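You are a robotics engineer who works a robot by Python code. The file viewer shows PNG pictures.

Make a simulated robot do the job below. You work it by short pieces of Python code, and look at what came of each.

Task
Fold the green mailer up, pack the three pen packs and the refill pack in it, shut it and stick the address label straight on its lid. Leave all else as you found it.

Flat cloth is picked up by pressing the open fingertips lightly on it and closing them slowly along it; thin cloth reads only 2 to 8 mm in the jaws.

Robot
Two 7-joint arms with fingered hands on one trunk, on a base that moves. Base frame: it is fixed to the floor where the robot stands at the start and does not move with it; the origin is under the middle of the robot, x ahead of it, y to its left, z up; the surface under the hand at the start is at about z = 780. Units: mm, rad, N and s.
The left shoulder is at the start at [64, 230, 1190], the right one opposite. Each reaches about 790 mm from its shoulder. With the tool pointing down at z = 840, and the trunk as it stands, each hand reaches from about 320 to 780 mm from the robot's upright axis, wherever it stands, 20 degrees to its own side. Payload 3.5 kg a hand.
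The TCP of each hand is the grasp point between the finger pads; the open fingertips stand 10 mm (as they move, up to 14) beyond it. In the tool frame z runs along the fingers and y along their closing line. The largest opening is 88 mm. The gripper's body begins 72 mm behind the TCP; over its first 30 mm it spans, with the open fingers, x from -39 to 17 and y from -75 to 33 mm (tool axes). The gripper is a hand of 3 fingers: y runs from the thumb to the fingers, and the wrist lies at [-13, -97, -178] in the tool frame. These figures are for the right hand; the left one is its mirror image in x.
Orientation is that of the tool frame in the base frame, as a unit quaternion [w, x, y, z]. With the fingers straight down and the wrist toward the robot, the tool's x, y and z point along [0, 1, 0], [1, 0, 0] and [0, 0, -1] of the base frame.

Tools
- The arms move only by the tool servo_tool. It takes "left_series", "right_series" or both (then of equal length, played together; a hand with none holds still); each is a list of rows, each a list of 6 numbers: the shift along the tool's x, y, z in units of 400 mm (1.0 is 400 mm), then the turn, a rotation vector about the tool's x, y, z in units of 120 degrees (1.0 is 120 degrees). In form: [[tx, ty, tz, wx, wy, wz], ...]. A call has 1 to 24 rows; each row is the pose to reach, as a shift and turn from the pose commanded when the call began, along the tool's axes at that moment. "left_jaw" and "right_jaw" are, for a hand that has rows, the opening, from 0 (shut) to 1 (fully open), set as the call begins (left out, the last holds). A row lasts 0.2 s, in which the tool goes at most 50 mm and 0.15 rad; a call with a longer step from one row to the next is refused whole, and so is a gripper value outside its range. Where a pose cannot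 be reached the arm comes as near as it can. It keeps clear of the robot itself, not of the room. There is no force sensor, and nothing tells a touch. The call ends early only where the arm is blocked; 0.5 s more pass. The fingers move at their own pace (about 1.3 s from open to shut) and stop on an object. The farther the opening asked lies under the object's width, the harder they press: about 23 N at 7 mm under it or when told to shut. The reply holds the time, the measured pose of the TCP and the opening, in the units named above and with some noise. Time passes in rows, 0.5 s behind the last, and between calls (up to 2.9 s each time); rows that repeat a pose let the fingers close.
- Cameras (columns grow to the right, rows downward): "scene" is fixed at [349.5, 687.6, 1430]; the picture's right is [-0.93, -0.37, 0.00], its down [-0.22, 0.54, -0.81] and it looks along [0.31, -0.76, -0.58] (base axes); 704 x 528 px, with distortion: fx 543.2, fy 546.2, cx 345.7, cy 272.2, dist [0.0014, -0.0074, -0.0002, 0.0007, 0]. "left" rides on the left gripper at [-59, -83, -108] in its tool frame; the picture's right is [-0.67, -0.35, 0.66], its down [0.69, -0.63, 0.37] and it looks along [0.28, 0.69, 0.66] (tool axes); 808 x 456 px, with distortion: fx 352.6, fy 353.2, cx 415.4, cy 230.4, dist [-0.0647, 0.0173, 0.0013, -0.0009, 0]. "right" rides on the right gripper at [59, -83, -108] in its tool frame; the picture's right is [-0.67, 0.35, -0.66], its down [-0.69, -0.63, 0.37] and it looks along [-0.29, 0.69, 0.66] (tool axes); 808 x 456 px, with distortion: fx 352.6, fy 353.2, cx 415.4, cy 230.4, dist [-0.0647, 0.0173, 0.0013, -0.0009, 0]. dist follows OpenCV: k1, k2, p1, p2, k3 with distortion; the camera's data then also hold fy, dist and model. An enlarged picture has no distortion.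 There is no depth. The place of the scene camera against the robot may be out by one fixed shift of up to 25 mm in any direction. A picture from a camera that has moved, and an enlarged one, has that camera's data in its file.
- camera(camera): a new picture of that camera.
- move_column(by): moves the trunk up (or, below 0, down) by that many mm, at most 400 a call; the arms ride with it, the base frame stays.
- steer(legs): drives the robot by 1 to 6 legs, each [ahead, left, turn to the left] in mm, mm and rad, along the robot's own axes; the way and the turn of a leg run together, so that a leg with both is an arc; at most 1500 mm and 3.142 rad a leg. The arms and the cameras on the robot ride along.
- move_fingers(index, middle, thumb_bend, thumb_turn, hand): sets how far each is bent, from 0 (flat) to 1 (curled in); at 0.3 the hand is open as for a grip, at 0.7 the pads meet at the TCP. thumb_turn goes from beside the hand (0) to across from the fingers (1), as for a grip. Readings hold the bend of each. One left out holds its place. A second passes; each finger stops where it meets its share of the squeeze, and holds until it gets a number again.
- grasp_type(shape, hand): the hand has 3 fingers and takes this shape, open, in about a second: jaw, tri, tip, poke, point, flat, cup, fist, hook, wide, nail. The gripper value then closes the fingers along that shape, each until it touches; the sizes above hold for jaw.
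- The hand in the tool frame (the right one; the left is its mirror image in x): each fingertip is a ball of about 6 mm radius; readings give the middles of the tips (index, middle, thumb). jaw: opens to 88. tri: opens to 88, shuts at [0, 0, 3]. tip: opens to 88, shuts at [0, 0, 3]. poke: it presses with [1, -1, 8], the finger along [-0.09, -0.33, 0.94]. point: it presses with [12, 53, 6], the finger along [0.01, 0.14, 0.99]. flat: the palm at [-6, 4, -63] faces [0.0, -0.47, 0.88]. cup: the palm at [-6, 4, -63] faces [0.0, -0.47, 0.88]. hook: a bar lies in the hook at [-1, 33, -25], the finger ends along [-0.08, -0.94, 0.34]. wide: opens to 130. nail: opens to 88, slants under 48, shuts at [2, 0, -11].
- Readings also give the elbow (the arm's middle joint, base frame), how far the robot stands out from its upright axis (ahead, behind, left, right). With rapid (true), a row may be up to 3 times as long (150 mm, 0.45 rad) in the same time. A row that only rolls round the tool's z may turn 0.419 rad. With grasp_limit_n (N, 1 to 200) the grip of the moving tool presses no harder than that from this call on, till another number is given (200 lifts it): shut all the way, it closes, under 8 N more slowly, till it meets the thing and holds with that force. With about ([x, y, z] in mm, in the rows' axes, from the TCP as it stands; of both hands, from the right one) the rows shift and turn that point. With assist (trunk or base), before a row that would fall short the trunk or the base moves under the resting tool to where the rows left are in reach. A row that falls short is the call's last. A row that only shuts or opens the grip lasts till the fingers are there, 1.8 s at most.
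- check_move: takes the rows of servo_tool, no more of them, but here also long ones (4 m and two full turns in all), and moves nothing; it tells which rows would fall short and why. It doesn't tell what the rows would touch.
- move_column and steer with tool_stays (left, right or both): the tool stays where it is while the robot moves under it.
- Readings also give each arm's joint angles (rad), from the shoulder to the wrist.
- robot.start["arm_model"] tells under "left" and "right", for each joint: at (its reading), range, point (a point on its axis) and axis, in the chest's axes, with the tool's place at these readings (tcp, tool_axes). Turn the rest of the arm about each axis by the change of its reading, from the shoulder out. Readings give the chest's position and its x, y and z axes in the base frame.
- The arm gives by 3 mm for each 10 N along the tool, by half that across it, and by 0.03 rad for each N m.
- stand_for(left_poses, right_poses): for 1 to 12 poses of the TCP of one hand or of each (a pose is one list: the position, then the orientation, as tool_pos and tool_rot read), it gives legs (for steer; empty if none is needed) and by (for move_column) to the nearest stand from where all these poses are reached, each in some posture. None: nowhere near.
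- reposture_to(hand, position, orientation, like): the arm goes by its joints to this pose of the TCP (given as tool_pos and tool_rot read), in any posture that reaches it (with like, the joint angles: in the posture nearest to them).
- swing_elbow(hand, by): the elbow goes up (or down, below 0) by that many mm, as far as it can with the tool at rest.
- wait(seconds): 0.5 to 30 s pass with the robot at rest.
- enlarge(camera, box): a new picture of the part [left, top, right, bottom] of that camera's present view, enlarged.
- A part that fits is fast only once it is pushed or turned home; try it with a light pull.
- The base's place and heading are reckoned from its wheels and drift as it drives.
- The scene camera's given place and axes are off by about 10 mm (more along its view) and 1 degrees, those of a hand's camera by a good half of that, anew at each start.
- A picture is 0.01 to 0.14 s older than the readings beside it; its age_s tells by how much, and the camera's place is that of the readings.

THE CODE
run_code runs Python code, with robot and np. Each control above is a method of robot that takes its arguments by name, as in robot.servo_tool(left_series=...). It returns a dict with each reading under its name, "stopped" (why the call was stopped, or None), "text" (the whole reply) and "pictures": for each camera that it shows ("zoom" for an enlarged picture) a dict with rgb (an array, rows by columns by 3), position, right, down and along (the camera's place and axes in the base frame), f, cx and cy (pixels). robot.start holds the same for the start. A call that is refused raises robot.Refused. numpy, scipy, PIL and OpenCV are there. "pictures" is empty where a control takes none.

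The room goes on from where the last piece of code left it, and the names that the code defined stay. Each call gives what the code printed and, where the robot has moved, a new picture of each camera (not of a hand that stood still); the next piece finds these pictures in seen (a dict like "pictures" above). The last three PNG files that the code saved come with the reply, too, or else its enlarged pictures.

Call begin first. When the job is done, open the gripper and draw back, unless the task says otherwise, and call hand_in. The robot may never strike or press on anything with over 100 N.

Request:
begin()

```text
The code runs in /workdir/runs/start0.
time: 0.0
left_tool_pos: [488.4, -40.7, 1157.9]
left_tool_rot: [0.0, 0.707, 0.707, 0.0]
left_finger_gap: 87.7
left_shape: jaw
left_bend: [0.3, 0.3, 0.3, 0.97]
left_fingertips: [[-4.9, 48.5, 1.9], [8.8, 50.2, 2.4], [0.2, -49.5, 1.3]]
left_joint angles: [2.457, 0.635, -1.806, 1.658, -1.826, 1.361, -2.028]
left_elbow: [281.8, 233.8, 1399.0]
right_tool_pos: [380.8, -408.9, 1012.4]
right_tool_rot: [0.0, 0.707, 0.707, -0.001]
right_finger_gap: 87.5
right_shape: jaw
right_bend: [0.3, 0.3, 0.3, 0.97]
right_fingertips: [[4.9, 48.7, 1.9], [-9.0, 49.5, 2.9], [0.6, -50.8, 0.8]]
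right_joint angles: [0.115, 2.564, -0.543, 2.292, 1.395, -0.08, 1.04]
right_elbow: [88.1, -419.8, 1401.0]
trunk travel left (down, up): [-239.0, 216.0]
robot x, y, heading: [1.4, -1.2, -0.004]
stands out: [552.0, 230.0, 302.0, 493.0]
chest position: [10.9, -1.7, 1161.9]
chest axes: [[0.992, 0.0002, -0.1264], [0.0, 1.0, 0.0014], [0.1264, -0.0014, 0.992]]
at 0 s; pictures: scene, right, left
```

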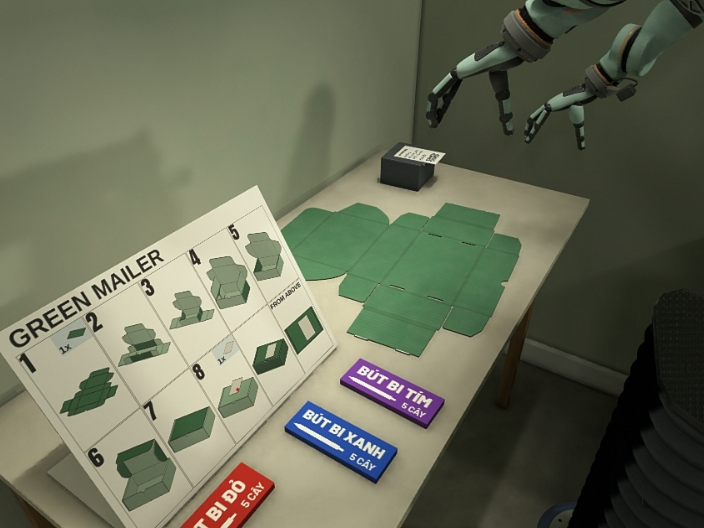

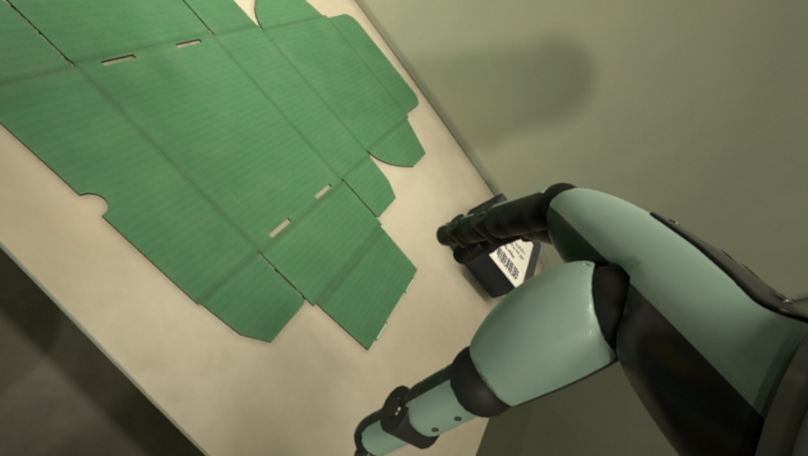

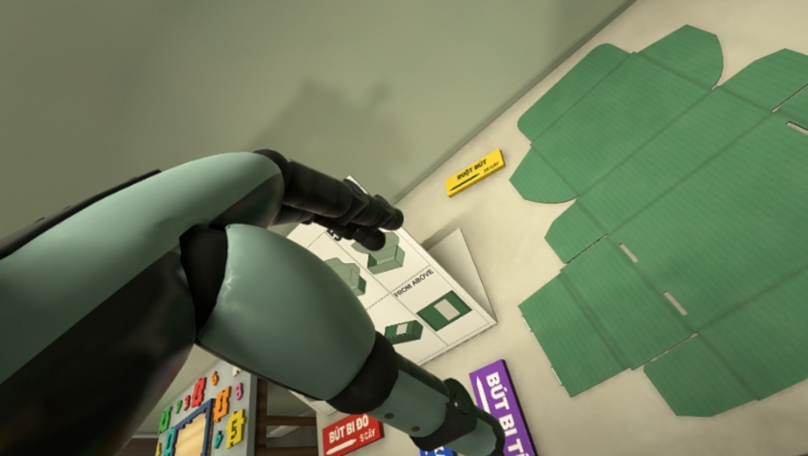

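```python
import numpy as np, cv2
from PIL import Image
print(robot.start.keys())
print(robot.start['arm_model'])
for k,p in robot.start['pictures'].items():
    print(k,{a:b for a,b in p.items() if a!='rgb'})
def zoom(cam,box,name):
    r=robot.enlarge(camera=cam,box=box)
    p=r['pictures']['zoom']
    Image.fromarray(p['rgb']).save(name)
    return p
z1=zoom('scene',[0,290,180,425],'a.png')
z2=zoom('scene',[130,200,330,350],'b.png')
z3=zoom('scene',[160,290,340,425],'c.png')
print({a:b for a,b in z3.items() if a!='rgb'}, z3['rgb'].shape)
```

```text
dict_keys(['stopped', 'text', 'time', 'left_tool_pos', 'left_tool_rot', 'left_finger_gap', 'left_shape', 'left_bend', 'left_fingertips', 'left_joint angles', 'left_elbow', 'right_tool_pos', 'right_tool_rot', 'right_finger_gap', 'right_shape', 'right_bend', 'right_fingertips', 'right_joint angles', 'right_elbow', 'trunk travel left (down, up)', 'robot x, y, heading', 'stands out', 'chest position', 'chest axes', 'pictures', 'arm_model'])
{'left': {'at': [2.45673, 0.63478, -1.80711, 1.65789, -1.82492, 1.36153, -2.02737], 'range': [[-1.15192, 2.96706], [-0.40143, 2.56563], [-2.56563, 2.56563], [0.03491, 2.51327], [-2.86234, 2.86234], [-2.86234, 2.86234], [-3.00197, 3.00197]], 'point': [[37.2, 174.6, 0.7], [49.7, 231.6, 34.4], [103.5, 240.5, 106.4], [240.1, 235.1, 269.4], [288.4, 152.3, 269.7], [352.7, -25.0, 222.4], [391.1, -25.1, 183.1]], 'axis': [[0.0005, -0.9557, -0.2942], [-0.776, -0.186, 0.6028], [-0.5956, -0.0986, -0.7972], [0.7057, 0.4097, -0.578], [-0.3304, 0.912, 0.2431], [0.2064, 0.3833, 0.9003], [-0.6989, 0.0013, 0.7152]], 'slides': [False, False, False, False, False, False, False], 'tcp': [471.5, -38.0, 58.5], 'tool_axes': [[0.0001, 1.0, -0.0017], [0.9918, 0.0001, 0.1277], [0.1277, -0.0017, -0.9918]]}, 'right': {'at':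 [0.11537, 2.56302, -0.54297, 2.29144, 1.39434, -0.08063, 1.04057], 'range': [[-1.15192, 2.96706], [-0.40143, 2.56563], [-2.56563, 2.56563], [0.03491, 2.51327], [-2.86234, 2.86234], [-2.86234, 2.86234], [-3.00197, 3.00197]], 'point': [[37.1, -171.4, 1.2], [39.4, -238.7, 1.4], [32.5, -288.2, 76.7], [42.5, -415.1, 247.2], [124.2, -429.3, 198.9], [264.8, -418.0, 65.1], [303.3, -418.1, 25.8]], 'axis': [[-0.0009, -0.9549, 0.2968], [-0.9931, -0.034, -0.1122], [-0.0755, -0.5469, 0.8338], [0.4363, 0.7337, 0.5208], [0.7235, 0.058, -0.6879], [0.8842, -0.4366, 0.1661], [0.6992, -0.0015, -0.7149]], 'slides': [False, False, False, False, False, False, False], 'tcp': [383.7, -405.8, -98.8], 'tool_axes': [[-0.001, 1.0, -0.0031], [0.9918, 0.0014, 0.1282], [0.1282, -0.003, -0.9917]]}}
scene {'position': array([ 349.5,  687.6, 1430. ]), 'right': array([-0.9272, -0.3746,  0.    ]), 'down': array([-0.2172,  0.5376, -0.8147]), 'along': array([ 0.3052, -0.7554, -0.5798]), 'f': 543.2, 'cx': 345.7, 'cy': 272.2, 'fy': 546.2, 'dist': array([ 0.0014, -0.0074, -0.0002,  0.0007,  0.    ]), 'model': 'radial', 'age_s': 0.018}
right {'position': array([ 296.3, -349.6, 1119.8]), 'right': array([ 0.3502, -0.6693,  0.6553]), 'down': array([-0.6291, -0.6864, -0.3649]), 'along': array([ 0.694 , -0.2845, -0.6614]), 'f': 352.6, 'cx': 415.4, 'cy': 230.4, 'fy': 353.2, 'dist': array([-0.0647,  0.0173,  0.0013, -0.0009,  0.    ]), 'model': 'radial', 'age_s': 0.033}
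left {'position': array([ 403.9,  -99.8, 1265.7]), 'right': array([-0.3483, -0.6699, -0.6557]), 'down': array([-0.6302,  0.6852, -0.3652]), 'along': array([ 0.694 ,  0.286 , -0.6608]), 'f': 352.6, 'cx': 415.4, 'cy': 230.4, 'fy': 353.2, 'dist': array([-0.0647,  0.0173,  0.0013, -0.0009,  0.    ]), 'model': 'radial', 'age_s': 0.042}
{'position': array([ 349.5,  687.6, 1430. ]), 'right': array([-0.9272, -0.3746,  0.    ]), 'down': array([-0.2172,  0.5376, -0.8147]), 'along': array([ 0.3052, -0.7554, -0.5798]), 'f': 2121.1, 'cx': 725.8, 'cy': -69.1, 'age_s': 0.018} (525, 704, 3)
at 0 s; pictures: a.png, b.png, c.png
```

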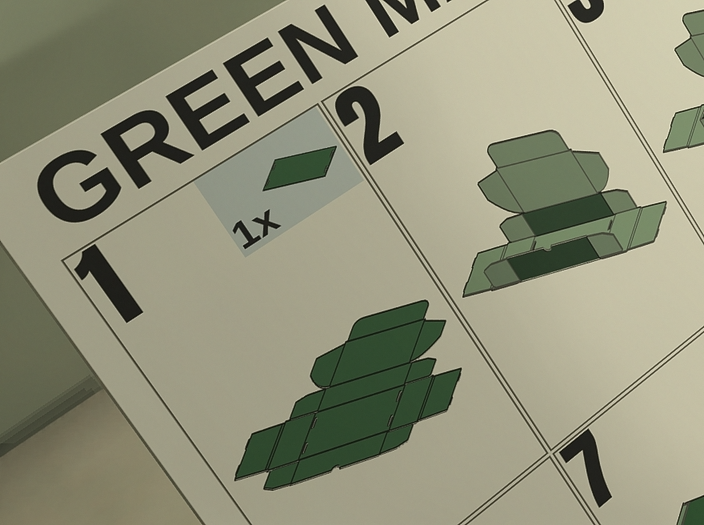

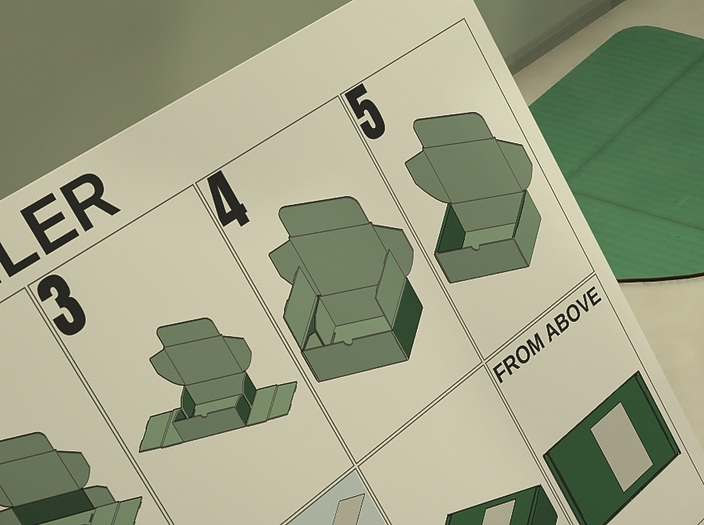

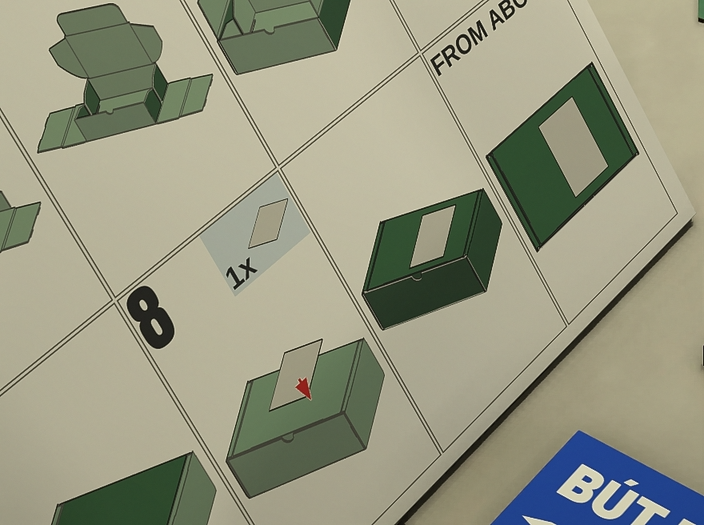

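```python
z1=zoom('scene',[80,390,240,520],'a.png')
z2=zoom('scene',[360,120,470,202],'b.png')
z3=zoom('scene',[270,180,540,380],'c.png')
```

```text
at 0 s; pictures: a.png, b.png, c.png
```

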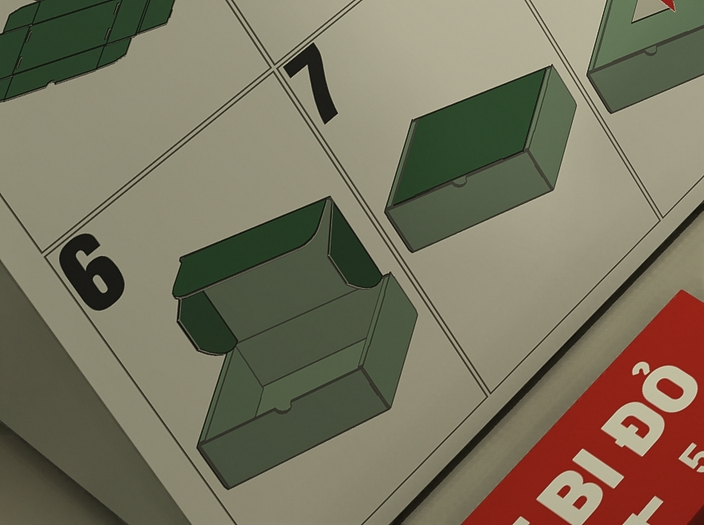

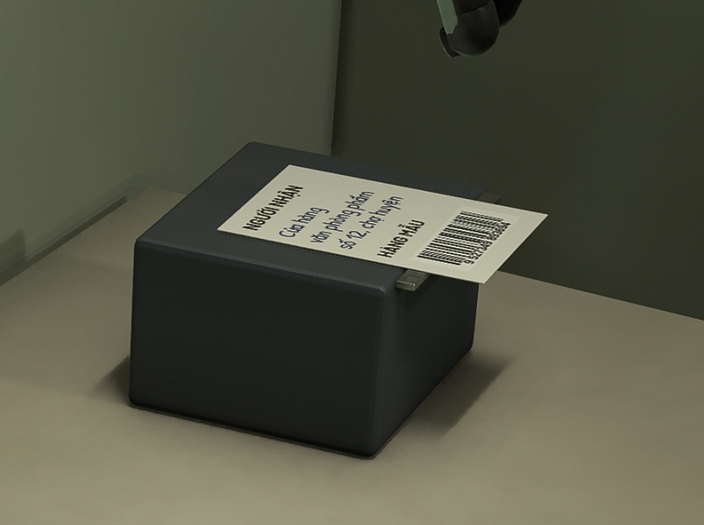

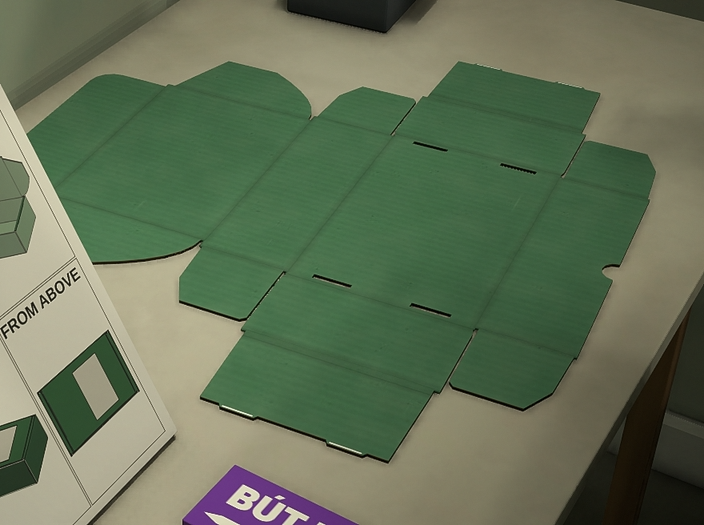

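```python
from scipy.spatial.transform import Rotation as Rot, Slerp
from PIL import ImageDraw
def proj(p,X):
    X=np.asarray(X,float); d=X-p['position']
    z=d@p['along']; x=(d@p['right'])/z; y=(d@p['down'])/z
    if 'dist' in p and p['dist'] is not None:
        k1,k2,p1,p2,k3=p['dist']; r2=x*x+y*y
        f=1+k1*r2+k2*r2**2+k3*r2**3
        x,y=x*f+2*p1*x*y+p2*(r2+2*x*x), y*f+p1*(r2+2*y*y)+2*p2*x*y
    u=p['f']*x+p['cx']; v=p.get('fy',p['f'])*y+p['cy']
    u=np.where(z>0,u,-1e4)
    return np.stack([u,v],-1)
def ray(p,uv):
    K=np.array([[p['f'],0,p['cx']],[0,p.get('fy',p['f']),p['cy']],[0,0,1]])
    d=np.array(p['dist']) if 'dist' in p else np.zeros(5)
    xy=cv2.undistortPointsIter(np.array(uv,float).reshape(-1,1,2),K,d,None,None,(3,50,1e-9)).reshape(-1,2)
    r=xy[:,:1]*p['right']+xy[:,1:]*p['down']+p['along']
    r/=np.linalg.norm(r,axis=1,keepdims=True)
    return r[0] if np.ndim(uv)==1 else r
def onz(p,uv,z):
    r=ray(p,uv); t=(z-p['position'][2])/r[...,2]
    return p['position']+r*np.asarray(t)[...,None]
def tri(pairs):
    A=np.zeros((3,3));b=np.zeros(3)
    for p,uv in pairs:
        r=ray(p,uv); M=np.eye(3)-np.outer(r,r); A+=M; b+=M@p['position']
    X=np.linalg.solve(A,b)
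    return X,[round(float(np.linalg.norm(np.cross(X-p['position'],ray(p,uv)))),1) for p,uv in pairs]
def ortho(p,z,x0,x1,y0,y1,s=1.5,name=None,grid=50):
    # picture up = +x, picture left = +y
    H=int((x1-x0)*s);W=int((y1-y0)*s)
    xs=x1-(np.arange(H)+.5)/s; ys=y1-(np.arange(W)+.5)/s
    X=np.stack(list(np.meshgrid(xs,ys,indexing='ij'))+[np.full((H,W),z)],-1)
    uv=proj(p,X).astype(np.float32)
    im=cv2.remap(p['rgb'],uv[...,0],uv[...,1],cv2.INTER_CUBIC)
    if grid:
        im=im.copy()
        for x in range(int(np.ceil(x0/grid))*grid,int(x1),grid):
            r=int((x1-x)*s); cv2.line(im,(0,r),(12,r),(255,255,0),1); cv2.putText(im,str(x),(14,r+4),0,0.4,(255,255,0),1)
            for y in range(int(np.ceil(y0/grid))*grid,int(y1),grid):
                c=int((y1-y)*s); cv2.drawMarker(im,(c,r),(255,255,0),0,5,1)
        for y in range(int(np.ceil(y0/grid))*grid,int(y1),grid):
            c=int((y1-y)*s); cv2.line(im,(c,0),(c,12),(255,255,0),1); cv2.putText(im,str(y),(c-12,24),0,0.4,(255,255,0),1)
    if name: Image.fromarray(im).save(name)
    return im
P0=robot.start['pictures']
for k,n in zip(['scene','left','right'],['a.png','b.png','c.png']):
    ortho(P0[k],782,250,950,-650,450,1.0,n)
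```

```text
at 0 s; pictures: a.png, b.png, c.png
```

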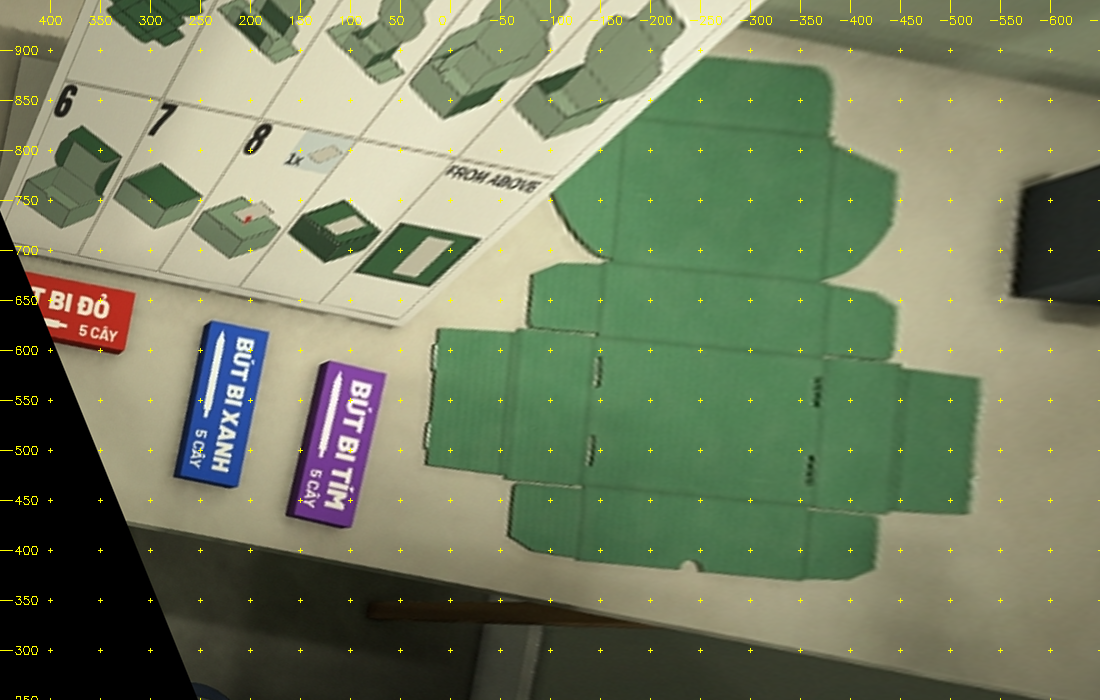

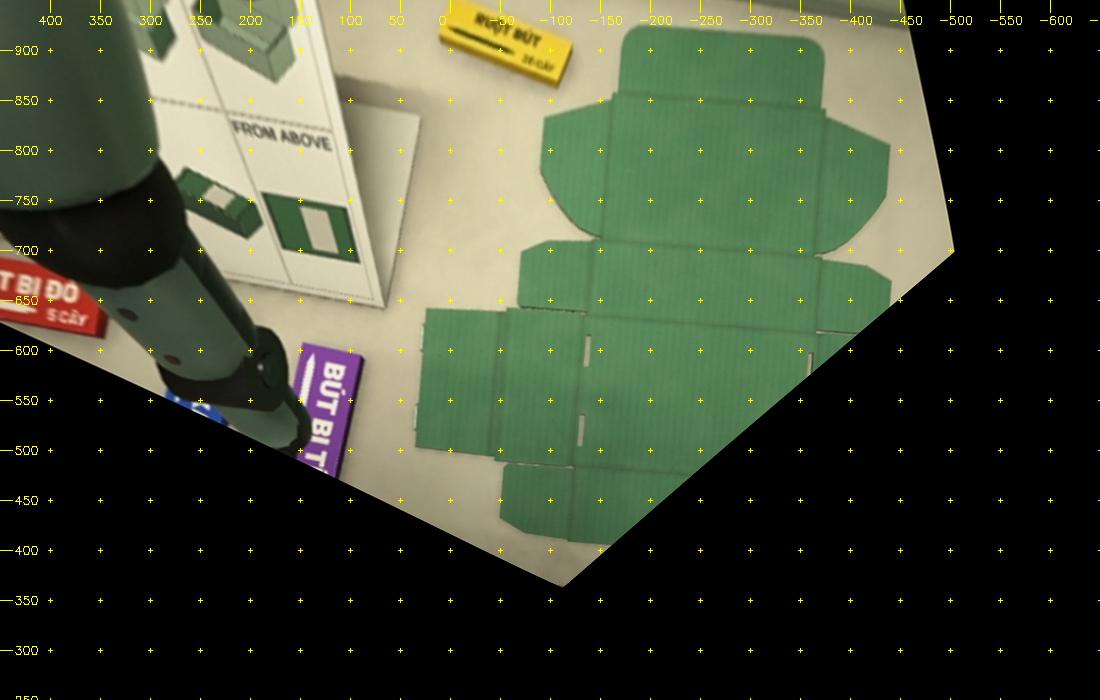

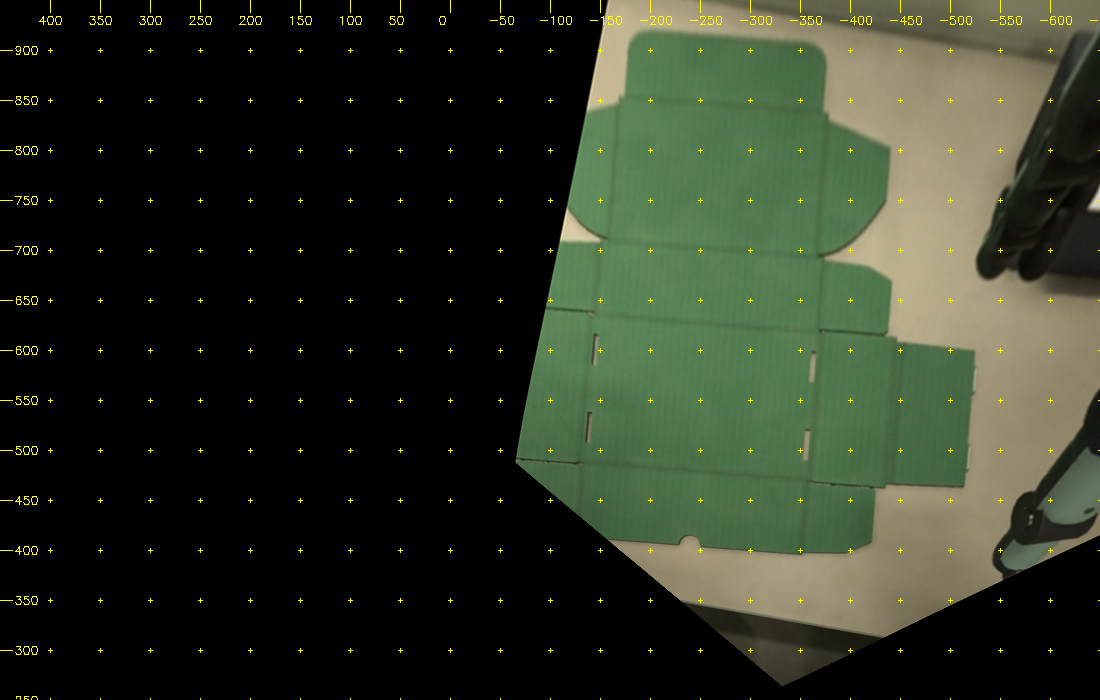

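```python
z1=zoom('scene',[330,290,450,380],'a.png')
z2=zoom('scene',[415,70,535,160],'b.png')
z3=zoom('right',[330,160,560,456],'c.png')
```

```text
at 0 s; pictures: a.png, b.png, c.png
```

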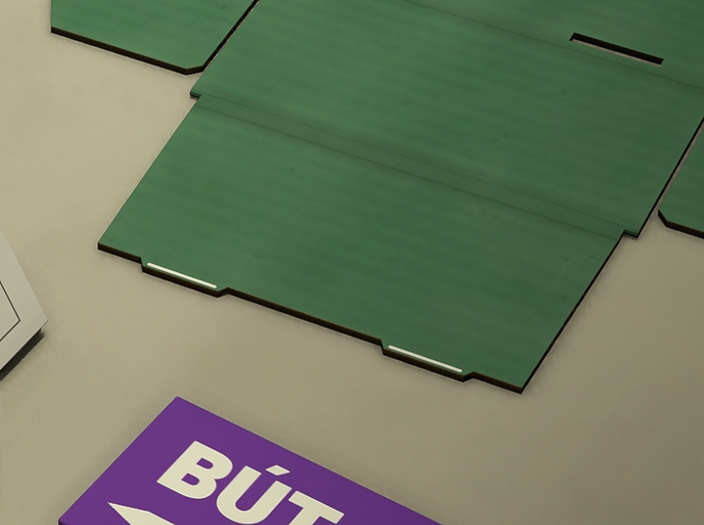

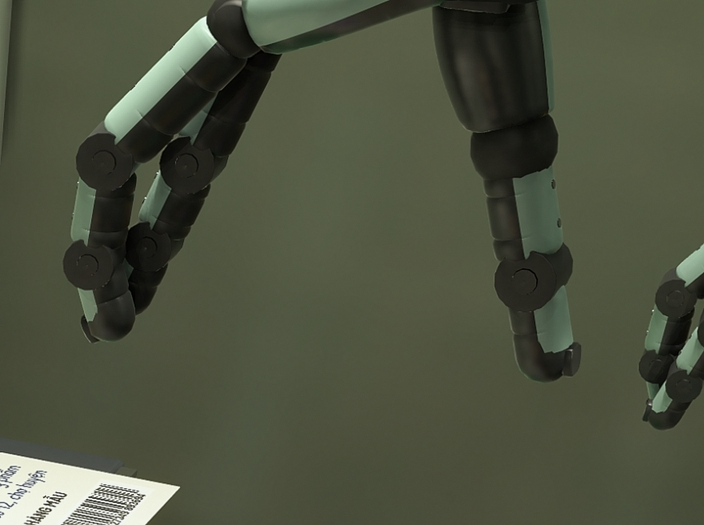

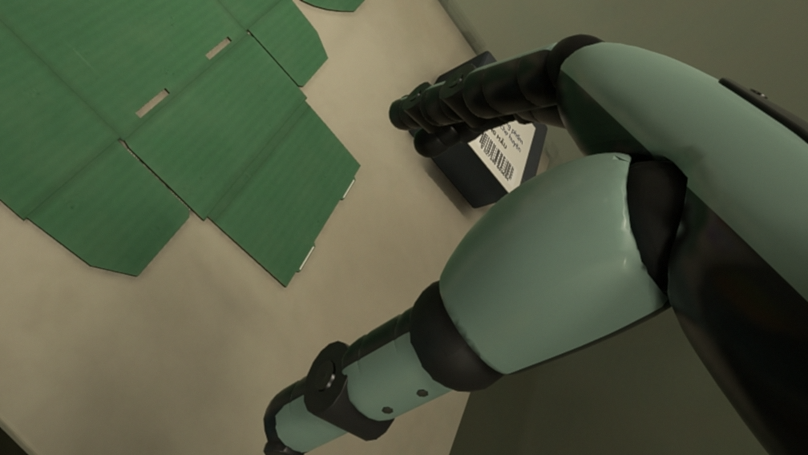

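```python
S=P0['scene']
print('table corner near right',onz(S,[590,199],780))
print('table corner far right',onz(S,[385,150],780))
print('table front edge',onz(S,[400,527],780))
print('wall floor',onz(S,[530,365],0),onz(S,[622,398],0))
print('card bottom corner',onz(S,[338,346],780),onz(S,[150,520],780))
print('card top',tri([(S,[257,185]),(P0['left'],[349,176])]))
print('label block', onz(S,[380,183],780),onz(S,[418,191],780),onz(S,[433,174],780))
print(tri([(S,[348,332]),(P0['left'],[519,305])]))
print(tri([(S,[419,357]),(P0['left'],[571,397])]))
print(tri([(S,[500,215]),(P0['right'],[368,350])]))
print(tri([(S,[447,203]),(P0['right'],[417,270])]))
print(tri([(P0['left'],[686,25]),(P0['right'],[425,153])]))
ortho(S,780,100,1200,-1100,700,0.6,'a.png',100)
print(robot.start['text'])
```

```text
table corner near right [ 235.8355919  -687.30466314  780.        ]
table corner far right [ 818.30095469 -788.24036309  780.        ]
table front edge [424.86963714 320.62931073 780.        ]
wall floor [ 257.82490532 -887.57306155    0.        ] [ -53.1420096  -844.05870196    0.        ]
card bottom corner [621.79717581  49.32629565 780.        ] [719.82127291 430.28516867 780.        ]
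card top (array([ 765.2636082 ,   31.35144646, 1056.85140963]), [5.6, 5.6])
label block [ 759.98080125 -573.48866829  780.        ] [ 652.91533556 -566.60028925  780.        ] [ 642.42727571 -680.49765286  780.        ]
(array([624.3902944 ,  17.87429459, 792.92210741]), [9.8, 9.8])
(array([491.64670814,  31.16550574, 790.13688241]), [9.3, 9.3])
(array([ 443.08935105, -502.11284033,  796.64949424]), [11.9, 11.9])
(array([ 569.84738882, -510.23462093,  799.42059268]), [10.0, 10.0])
(array([ 806.76665853, -441.51595077,  778.17356073]), [0.2, 0.2])
time: 0.0
left_tool_pos: [488.4, -40.7, 1157.9]
left_tool_rot: [0.0, 0.707, 0.707, 0.0]
left_finger_gap: 87.7
left_shape: jaw
left_bend: [0.3, 0.3, 0.3, 0.97]
left_fingertips: [[-4.9, 48.5, 1.9], [8.8, 50.2, 2.4], [0.2, -49.5, 1.3]]
left_joint angles: [2.457, 0.635, -1.806, 1.658, -1.826, 1.361, -2.028]
left_elbow: [281.8, 233.8, 1399.0]
right_tool_pos: [380.8, -408.9, 1012.4]
right_tool_rot: [0.0, 0.707, 0.707, -0.001]
right_finger_gap: 87.5
right_shape: jaw
right_bend: [0.3, 0.3, 0.3, 0.97]
right_fingertips: [[4.9, 48.7, 1.9], [-9.0, 49.5, 2.9], [0.6, -50.8, 0.8]]
right_joint angles: [0.115, 2.564, -0.543, 2.292, 1.395, -0.08, 1.04]
right_elbow: [88.1, -419.8, 1401.0]
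trunk travel left (down, up): [-239.0, 216.0]
robot x, y, heading: [1.4, -1.2, -0.004]
stands out: [552.0, 230.0, 302.0, 493.0]
chest position: [10.9, -1.7, 1161.9]
chest axes: [[0.992, 0.0002, -0.1264], [0.0, 1.0, 0.0014], [0.1264, -0.0014, 0.992]]
at 0 s; pictures: a.png
```

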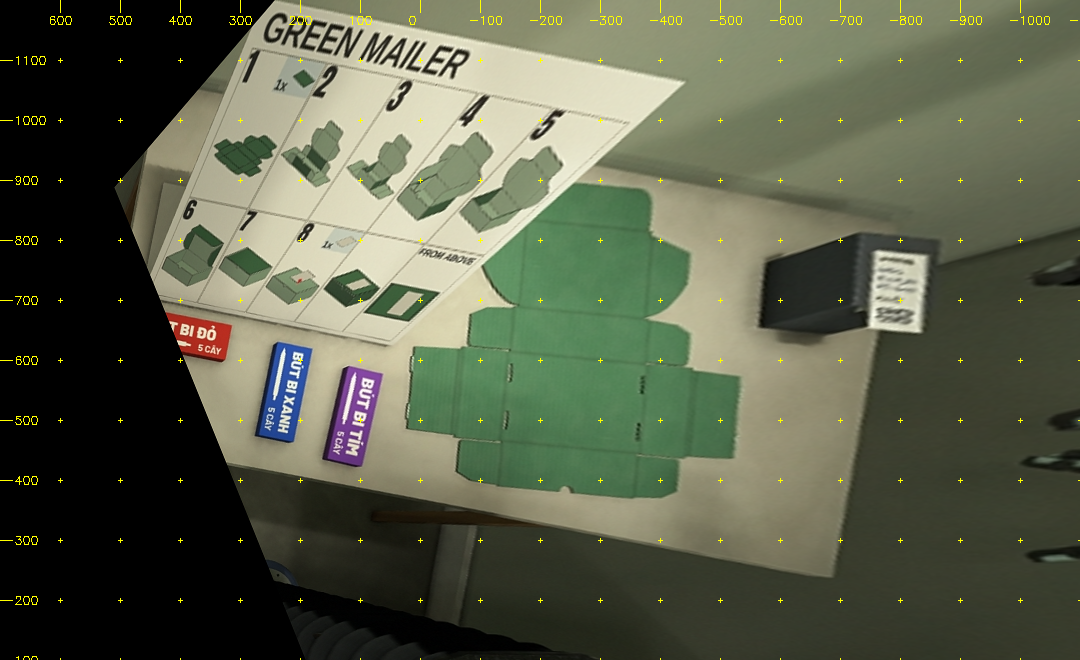

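```python
def q2R(q): return Rot.from_quat([q[1],q[2],q[3],q[0]])
def R2q(R):
    q=R.as_quat(); return [float(q[3]),float(q[0]),float(q[1]),float(q[2])]
last=robot.start
cmd={}
def meas(h,r=None):
    r=r or last
    return np.array(r[h+'_tool_pos'],float), q2R(r[h+'_tool_rot'])
def sync(*hs):
    for h in (hs or ('left','right')): cmd[h]=meas(h)
def upd(r):
    global last
    last={**last,**r}
    if r.get('stopped'): print('STOPPED:',r['stopped'])
    return r
def tips(h):
    p,R=meas(h); return p+R.apply(np.array(last[h+'_fingertips']))
def st(*hs):
    for h in (hs or ('left','right')):
        p,R=meas(h); cp,cR=cmd[h]
        print(h,'pos',p.round(1),'err',(p-cp).round(1),'rerr',np.degrees((R*cR.inv()).as_rotvec()).round(1),'gap',last[h+'_finger_gap'],'bend',last[h+'_bend'],'\n   q',last[h+'_joint angles'],'elbow',last[h+'_elbow'])
sync()
np.set_printoptions(suppress=True,linewidth=160,precision=3)
r=upd(robot.steer(legs=[[20,-200,-0.071]]))
print(r['text'])
sync()
```

```text
STOPPED: stopped in leg 1: the robot was blocked (the scanner: something stands in the base's way); the commanded pose is now the measured one
time: 5.8
left_tool_pos: [496.8, -227.6, 1158.2]
left_tool_rot: [-0.001, 0.728, 0.685, 0.001]
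left_finger_gap: 87.7
left_shape: jaw
left_bend: [0.3, 0.3, 0.3, 0.97]
left_fingertips: [[-4.9, 48.5, 1.9], [8.8, 50.2, 2.4], [0.2, -49.5, 1.3]]
left_joint angles: [2.457, 0.634, -1.806, 1.656, -1.824, 1.363, -2.03]
left_elbow: [307.3, 60.2, 1397.8]
right_tool_pos: [368.5, -589.1, 1012.8]
right_tool_rot: [-0.001, 0.728, 0.686, 0.0]
right_finger_gap: 87.6
right_shape: jaw
right_bend: [0.3, 0.3, 0.3, 0.97]
right_fingertips: [[4.9, 48.7, 1.9], [-9.0, 49.5, 2.9], [0.6, -50.8, 0.8]]
right_joint angles: [0.103, 2.574, -0.539, 2.288, 1.401, -0.065, 1.031]
right_elbow: [71.3, -575.6, 1404.0]
trunk travel left (down, up): [-239.0, 216.0]
robot x, y, heading: [13.9, -159.8, -0.063]
stands out: [552.0, 244.0, 302.0, 491.0]
chest position: [22.3, -159.2, 1161.5]
chest axes: [[0.9902, -0.0596, -0.1264], [0.0603, 0.9982, 0.0014], [0.1261, -0.009, 0.992]]
stopped in leg 1: the robot was blocked (the scanner: something stands in the base's way); the commanded pose is now the measured one
at 6 s; pictures: scene, right, left
```

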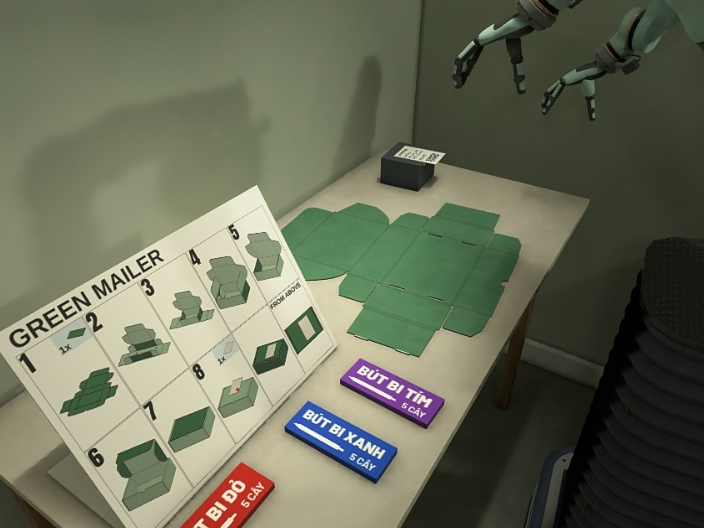

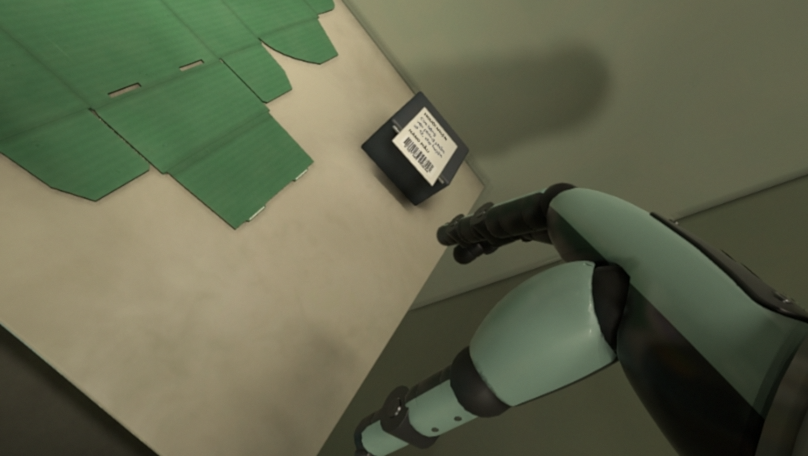

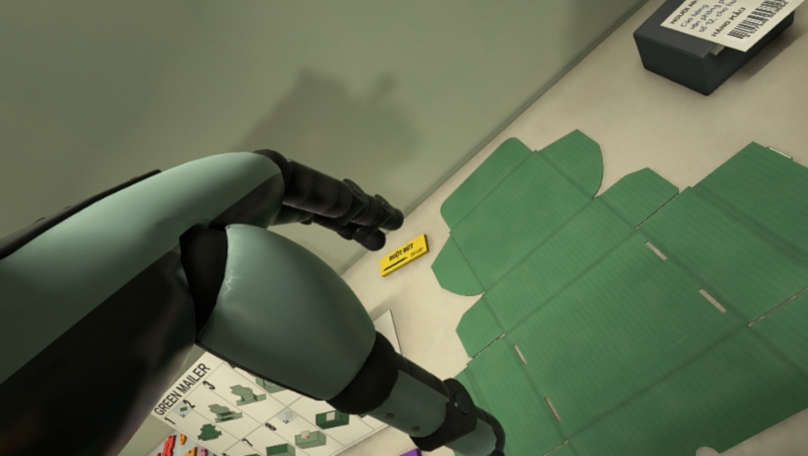

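```python
RD=Rot.from_matrix(np.array([[0,1,0],[1,0,0],[0,0,-1.]]).T)
def rz(d): return Rot.from_euler('z',d,degrees=True)
def ry(d): return Rot.from_euler('y',d,degrees=True)
def rx(d): return Rot.from_euler('x',d,degrees=True)
def seg(a,b,n):
    (p0,R0),(p1,R1)=a,b; rv=(R1*R0.inv()).as_rotvec()
    return [(p0+(p1-p0)*t, Rot.from_rotvec(rv*t)*R0) for t in np.arange(1,n+1)/n]
def nsteps(a,b,v,w):
    return max(1,int(np.ceil(max(np.linalg.norm(b[0]-a[0])/v,(b[1]*a[1].inv()).magnitude()/w)-1e-6)))
def rows_of(c,poses):
    p0,R0=c
    return [[float(x) for x in list(R0.inv().apply(p-p0)/400)+list((R0.inv()*R).as_rotvec()/np.radians(120))] for p,R in poses]
def norm_wp(h,w):
    if w is None: return None
    if isinstance(w,tuple): w=[w]
    out=[];prev=cmd[h]
    for p,R in w:
        prev=(prev[0] if p is None else np.array(p,float), prev[1] if R is None else R); out.append(prev)
    return out
pics={}
def go(L=None,R=None,v=40,w=0.13,lj=None,rj=None,hold=0,**kw):
    W={h:x for h,x in (('left',norm_wp('left',L)),('right',norm_wp('right',R))) if x is not None}
    m=max(len(x) for x in W.values())
    for h in W: W[h]=W[h]+[W[h][-1]]*(m-len(W[h]))
    ser={h:[] for h in W}; prev={h:cmd[h] for h in W}
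    for i in range(m):
        n=max(nsteps(prev[h],W[h][i],v,w) for h in W)
        for h in W: ser[h]+=seg(prev[h],W[h][i],n); prev[h]=W[h][i]
    for h in W: ser[h]+=[ser[h][-1]]*hold
    N=len(next(iter(ser.values())))
    for i in range(0,N,24):
        a=dict(kw)
        for h in W: a[h+'_series']=rows_of(cmd[h],ser[h][i:i+24])
        if i==0:
            if lj is not None: a['left_jaw']=float(lj)
            if rj is not None: a['right_jaw']=float(rj)
        r=upd(robot.servo_tool(**a))
        pics.update(r.get('pictures') or {})
        if r.get('stopped'):
            sync(*W.keys()); print(r['text'][-600:]); return False
        for h in W: cmd[h]=ser[h][i:i+24][-1]
    return True
def chk(h,w):
    r=robot.check_move(**{h+'_series':rows_of(cmd[h],norm_wp(h,w))}); return r['text']
def cam(c,name=None):
    p=robot.camera(camera=c)['pictures'][c]
    if name: Image.fromarray(p['rgb']).save(name)
    return p
print(chk('right',([330,-480,1050],rz(-100)*ry(30)*RD)))
print(chk('right',([330,-480,1050],rz(-60)*ry(40)*RD)))
```

```text
every row is in reach
right fingertips at the last pose, as now bent (base frame): [[326.0, -520.0, 1025.0], [313.0, -518.0, 1024.0], [336.0, -435.0, 1075.0]]
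every row is in reach
right fingertips at the last pose, as now bent (base frame): [[351.0, -507.0, 1018.0], [339.0, -514.0, 1017.0], [309.0, -444.0, 1082.0]]
at 6 s; pictures: scene
```

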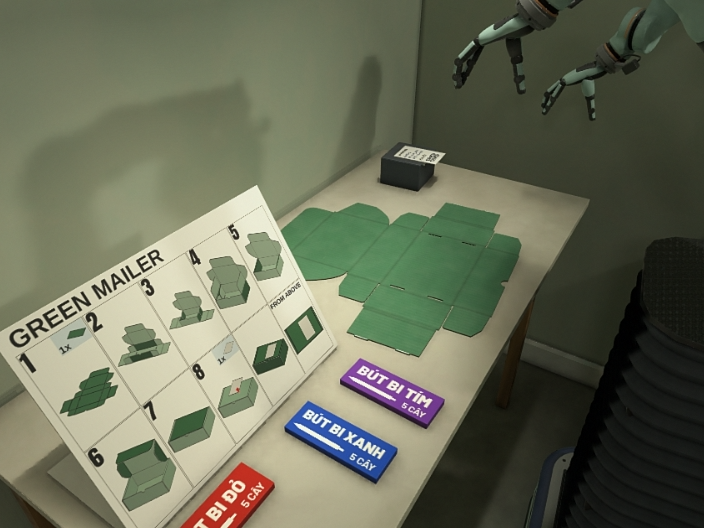

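```python
go(R=([300,-480,1030],rz(-50)*ry(40)*RD))
st('right')
print(last['text'])
```

```text
right pos [ 298.2 -477.  1029.7] err [-1.8  3.  -0.3] rerr [-0.2 -0.  -0.2] gap 87.9 bend [0.3, 0.3, 0.3, 0.97] 
   q [0.051, 2.379, -0.033, 2.281, 2.559, -1.182, 1.669] elbow [83.0, -611.1, 1373.9]
time: 8.6
left_tool_pos: [496.9, -227.7, 1158.2]
left_tool_rot: [-0.001, 0.728, 0.686, 0.001]
left_finger_gap: 87.7
left_shape: jaw
left_bend: [0.3, 0.3, 0.3, 0.97]
left_fingertips: [[-4.9, 48.5, 1.9], [8.8, 50.2, 2.4], [0.2, -49.5, 1.3]]
left_joint angles: [2.456, 0.634, -1.808, 1.656, -1.824, 1.361, -2.028]
left_elbow: [310.2, 58.7, 1398.5]
right_tool_pos: [298.2, -477.0, 1029.7]
right_tool_rot: [-0.32, 0.884, 0.32, -0.117]
right_finger_gap: 87.9
right_shape: jaw
right_bend: [0.3, 0.3, 0.3, 0.97]
right_fingertips: [[4.9, 48.7, 1.9], [-9.0, 49.5, 2.9], [0.6, -50.8, 0.8]]
right_joint angles: [0.051, 2.379, -0.033, 2.281, 2.559, -1.182, 1.669]
right_elbow: [83.0, -611.1, 1373.9]
right joints allow a turn about the tool's z of: [0.698, -1.222]
trunk travel left (down, up): [-239.0, 216.0]
robot x, y, heading: [13.9, -159.8, -0.063]
stands out: [552.0, 244.0, 302.0, 527.0]
chest position: [23.6, -160.4, 1163.4]
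chest axes: [[0.9903, -0.0596, -0.1259], [0.0603, 0.9982, 0.0014], [0.1256, -0.0089, 0.992]]
at 9 s; pictures: scene, right
```

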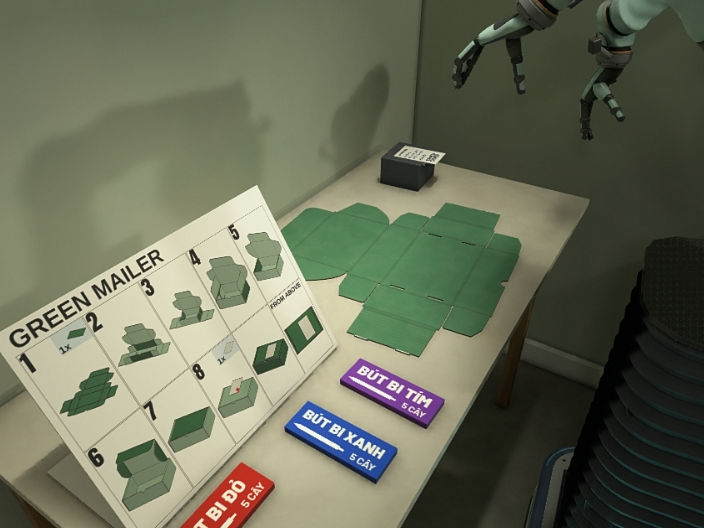

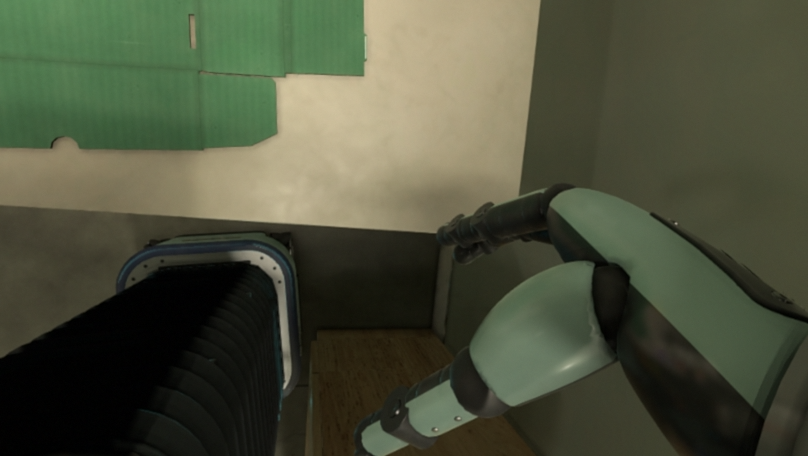

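```python
cal=[]
def grab(h):
    r=robot.camera(camera=h); upd(r); p=r['pictures'][h]; p['tool']=meas(h); p['hand']=h; cal.append(p); return p
go(L=([480,-60,1100],rz(0)*RD),R=([480,-420,1000],rz(-10)*ry(10)*RD)); st(); grab('left');grab('right')
go(L=([520,-110,1000],rz(-30)*ry(25)*RD),R=([520,-420,980],rz(30)*ry(25)*RD)); st(); grab('left');grab('right')
print(cal[0].keys())
```

```text
left pos [ 477.7  -58.5 1102.5] err [-2.3  1.5  2.5] rerr [-0.2  0.  -0.2] gap 87.7 bend [0.3, 0.3, 0.3, 0.97] 
   q [2.426, 1.134, -1.984, 2.185, -2.061, 1.26, -1.876] elbow [280.5, 206.3, 1382.9]
right pos [ 480.1 -417.1 1001. ] err [0.1 2.9 1. ] rerr [ 0.   0.  -0.2] gap 87.9 bend [0.3, 0.3, 0.3, 0.97] 
   q [-0.871, 2.555, 0.92, 1.936, 1.789, -0.983, 1.539] elbow [210.3, -583.3, 1323.2]
left pos [ 499.6  -85.1 1051.3] err [-20.4  24.9  51.3] rerr [ -3.3 -12.2  14.5] gap 87.7 bend [0.3, 0.3, 0.3, 0.97] 
   q [2.244, 0.995, -1.946, 1.941, -1.801, 1.122, -2.295] elbow [322.4, 176.6, 1354.8]
right pos [ 495.7 -419.   993. ] err [-24.3   1.   13. ] rerr [  1.7  -8.7 -22.7] gap 87.9 bend [0.3, 0.3, 0.3, 0.97] 
   q [-1.15, 2.553, 1.22, 1.737, 1.969, -1.096, 1.028] elbow [229.8, -593.0, 1285.8]
dict_keys(['position', 'right', 'down', 'along', 'f', 'cx', 'cy', 'fy', 'dist', 'model', 'age_s', 'rgb', 'tool', 'hand'])
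at 12 s; pictures: scene, right, left
```

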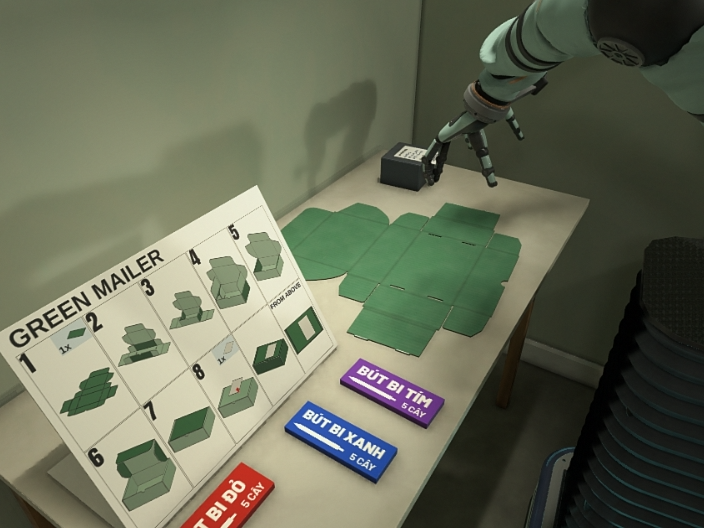

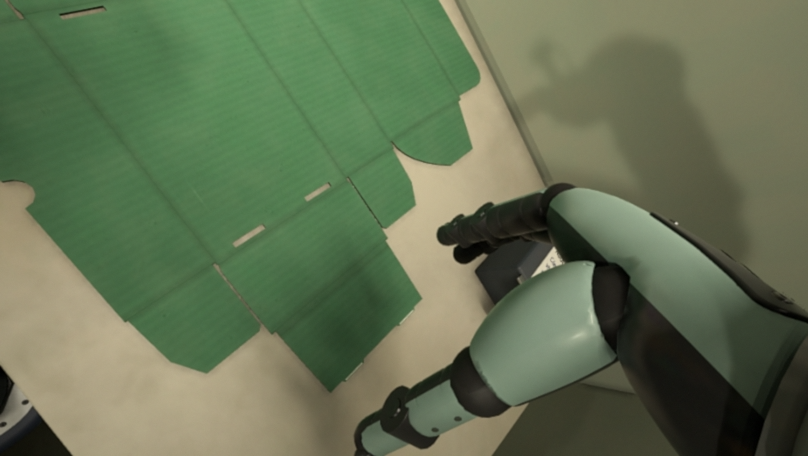

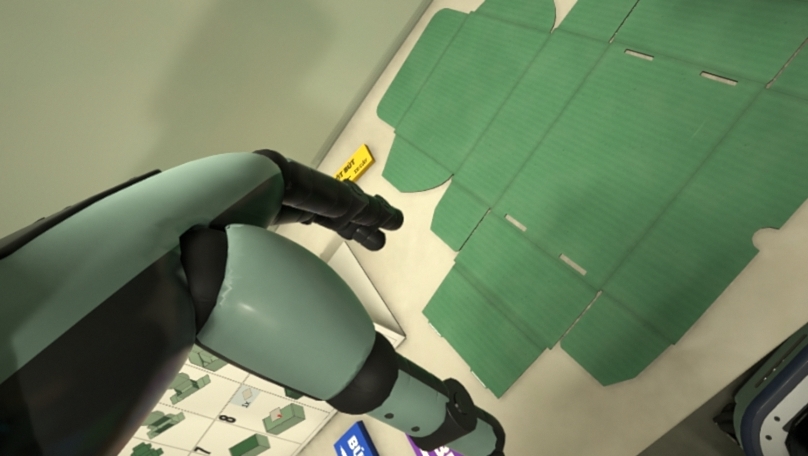

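```python
print(last['text'])
print([k for k in last.keys()])
sync()
print(chk('left',([520,-110,1000],rz(-30)*ry(25)*RD)))
print(chk('right',([520,-420,980],rz(30)*ry(25)*RD)))
```

```text
taken
['stopped', 'text', 'time', 'left_tool_pos', 'left_tool_rot', 'left_finger_gap', 'left_shape', 'left_bend', 'left_fingertips', 'left_joint angles', 'left_elbow', 'right_tool_pos', 'right_tool_rot', 'right_finger_gap', 'right_shape', 'right_bend', 'right_fingertips', 'right_joint angles', 'right_elbow', 'trunk travel left (down, up)', 'robot x, y, heading', 'stands out', 'chest position', 'chest axes', 'pictures', 'arm_model', 'stopped in leg 1', "right joints allow a turn about the tool's z of", "left joints allow a turn about the tool's z of", 'taken', 'right hand out of reach, approached as far as the arm can']
every row is in reach
left fingertips at the last pose, as now bent (base frame): [[555.0, -135.0, 977.0], [562.0, -123.0, 976.0], [480.0, -87.0, 1020.0]]
right hand would fall short: row 1 (row 1: joint 1, 2 at its end (1 is at the shoulder); short by 27.0 mm and 0.401 rad; another posture of the arm reaches the last pose; with assist the robot looks for a place from which the rows are in reach)
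right fingertips at the last pose, as now bent (base frame): [[555.0, -394.0, 957.0], [562.0, -405.0, 956.0], [480.0, -442.0, 1000.0]]
at 12 s; pictures: scene
```

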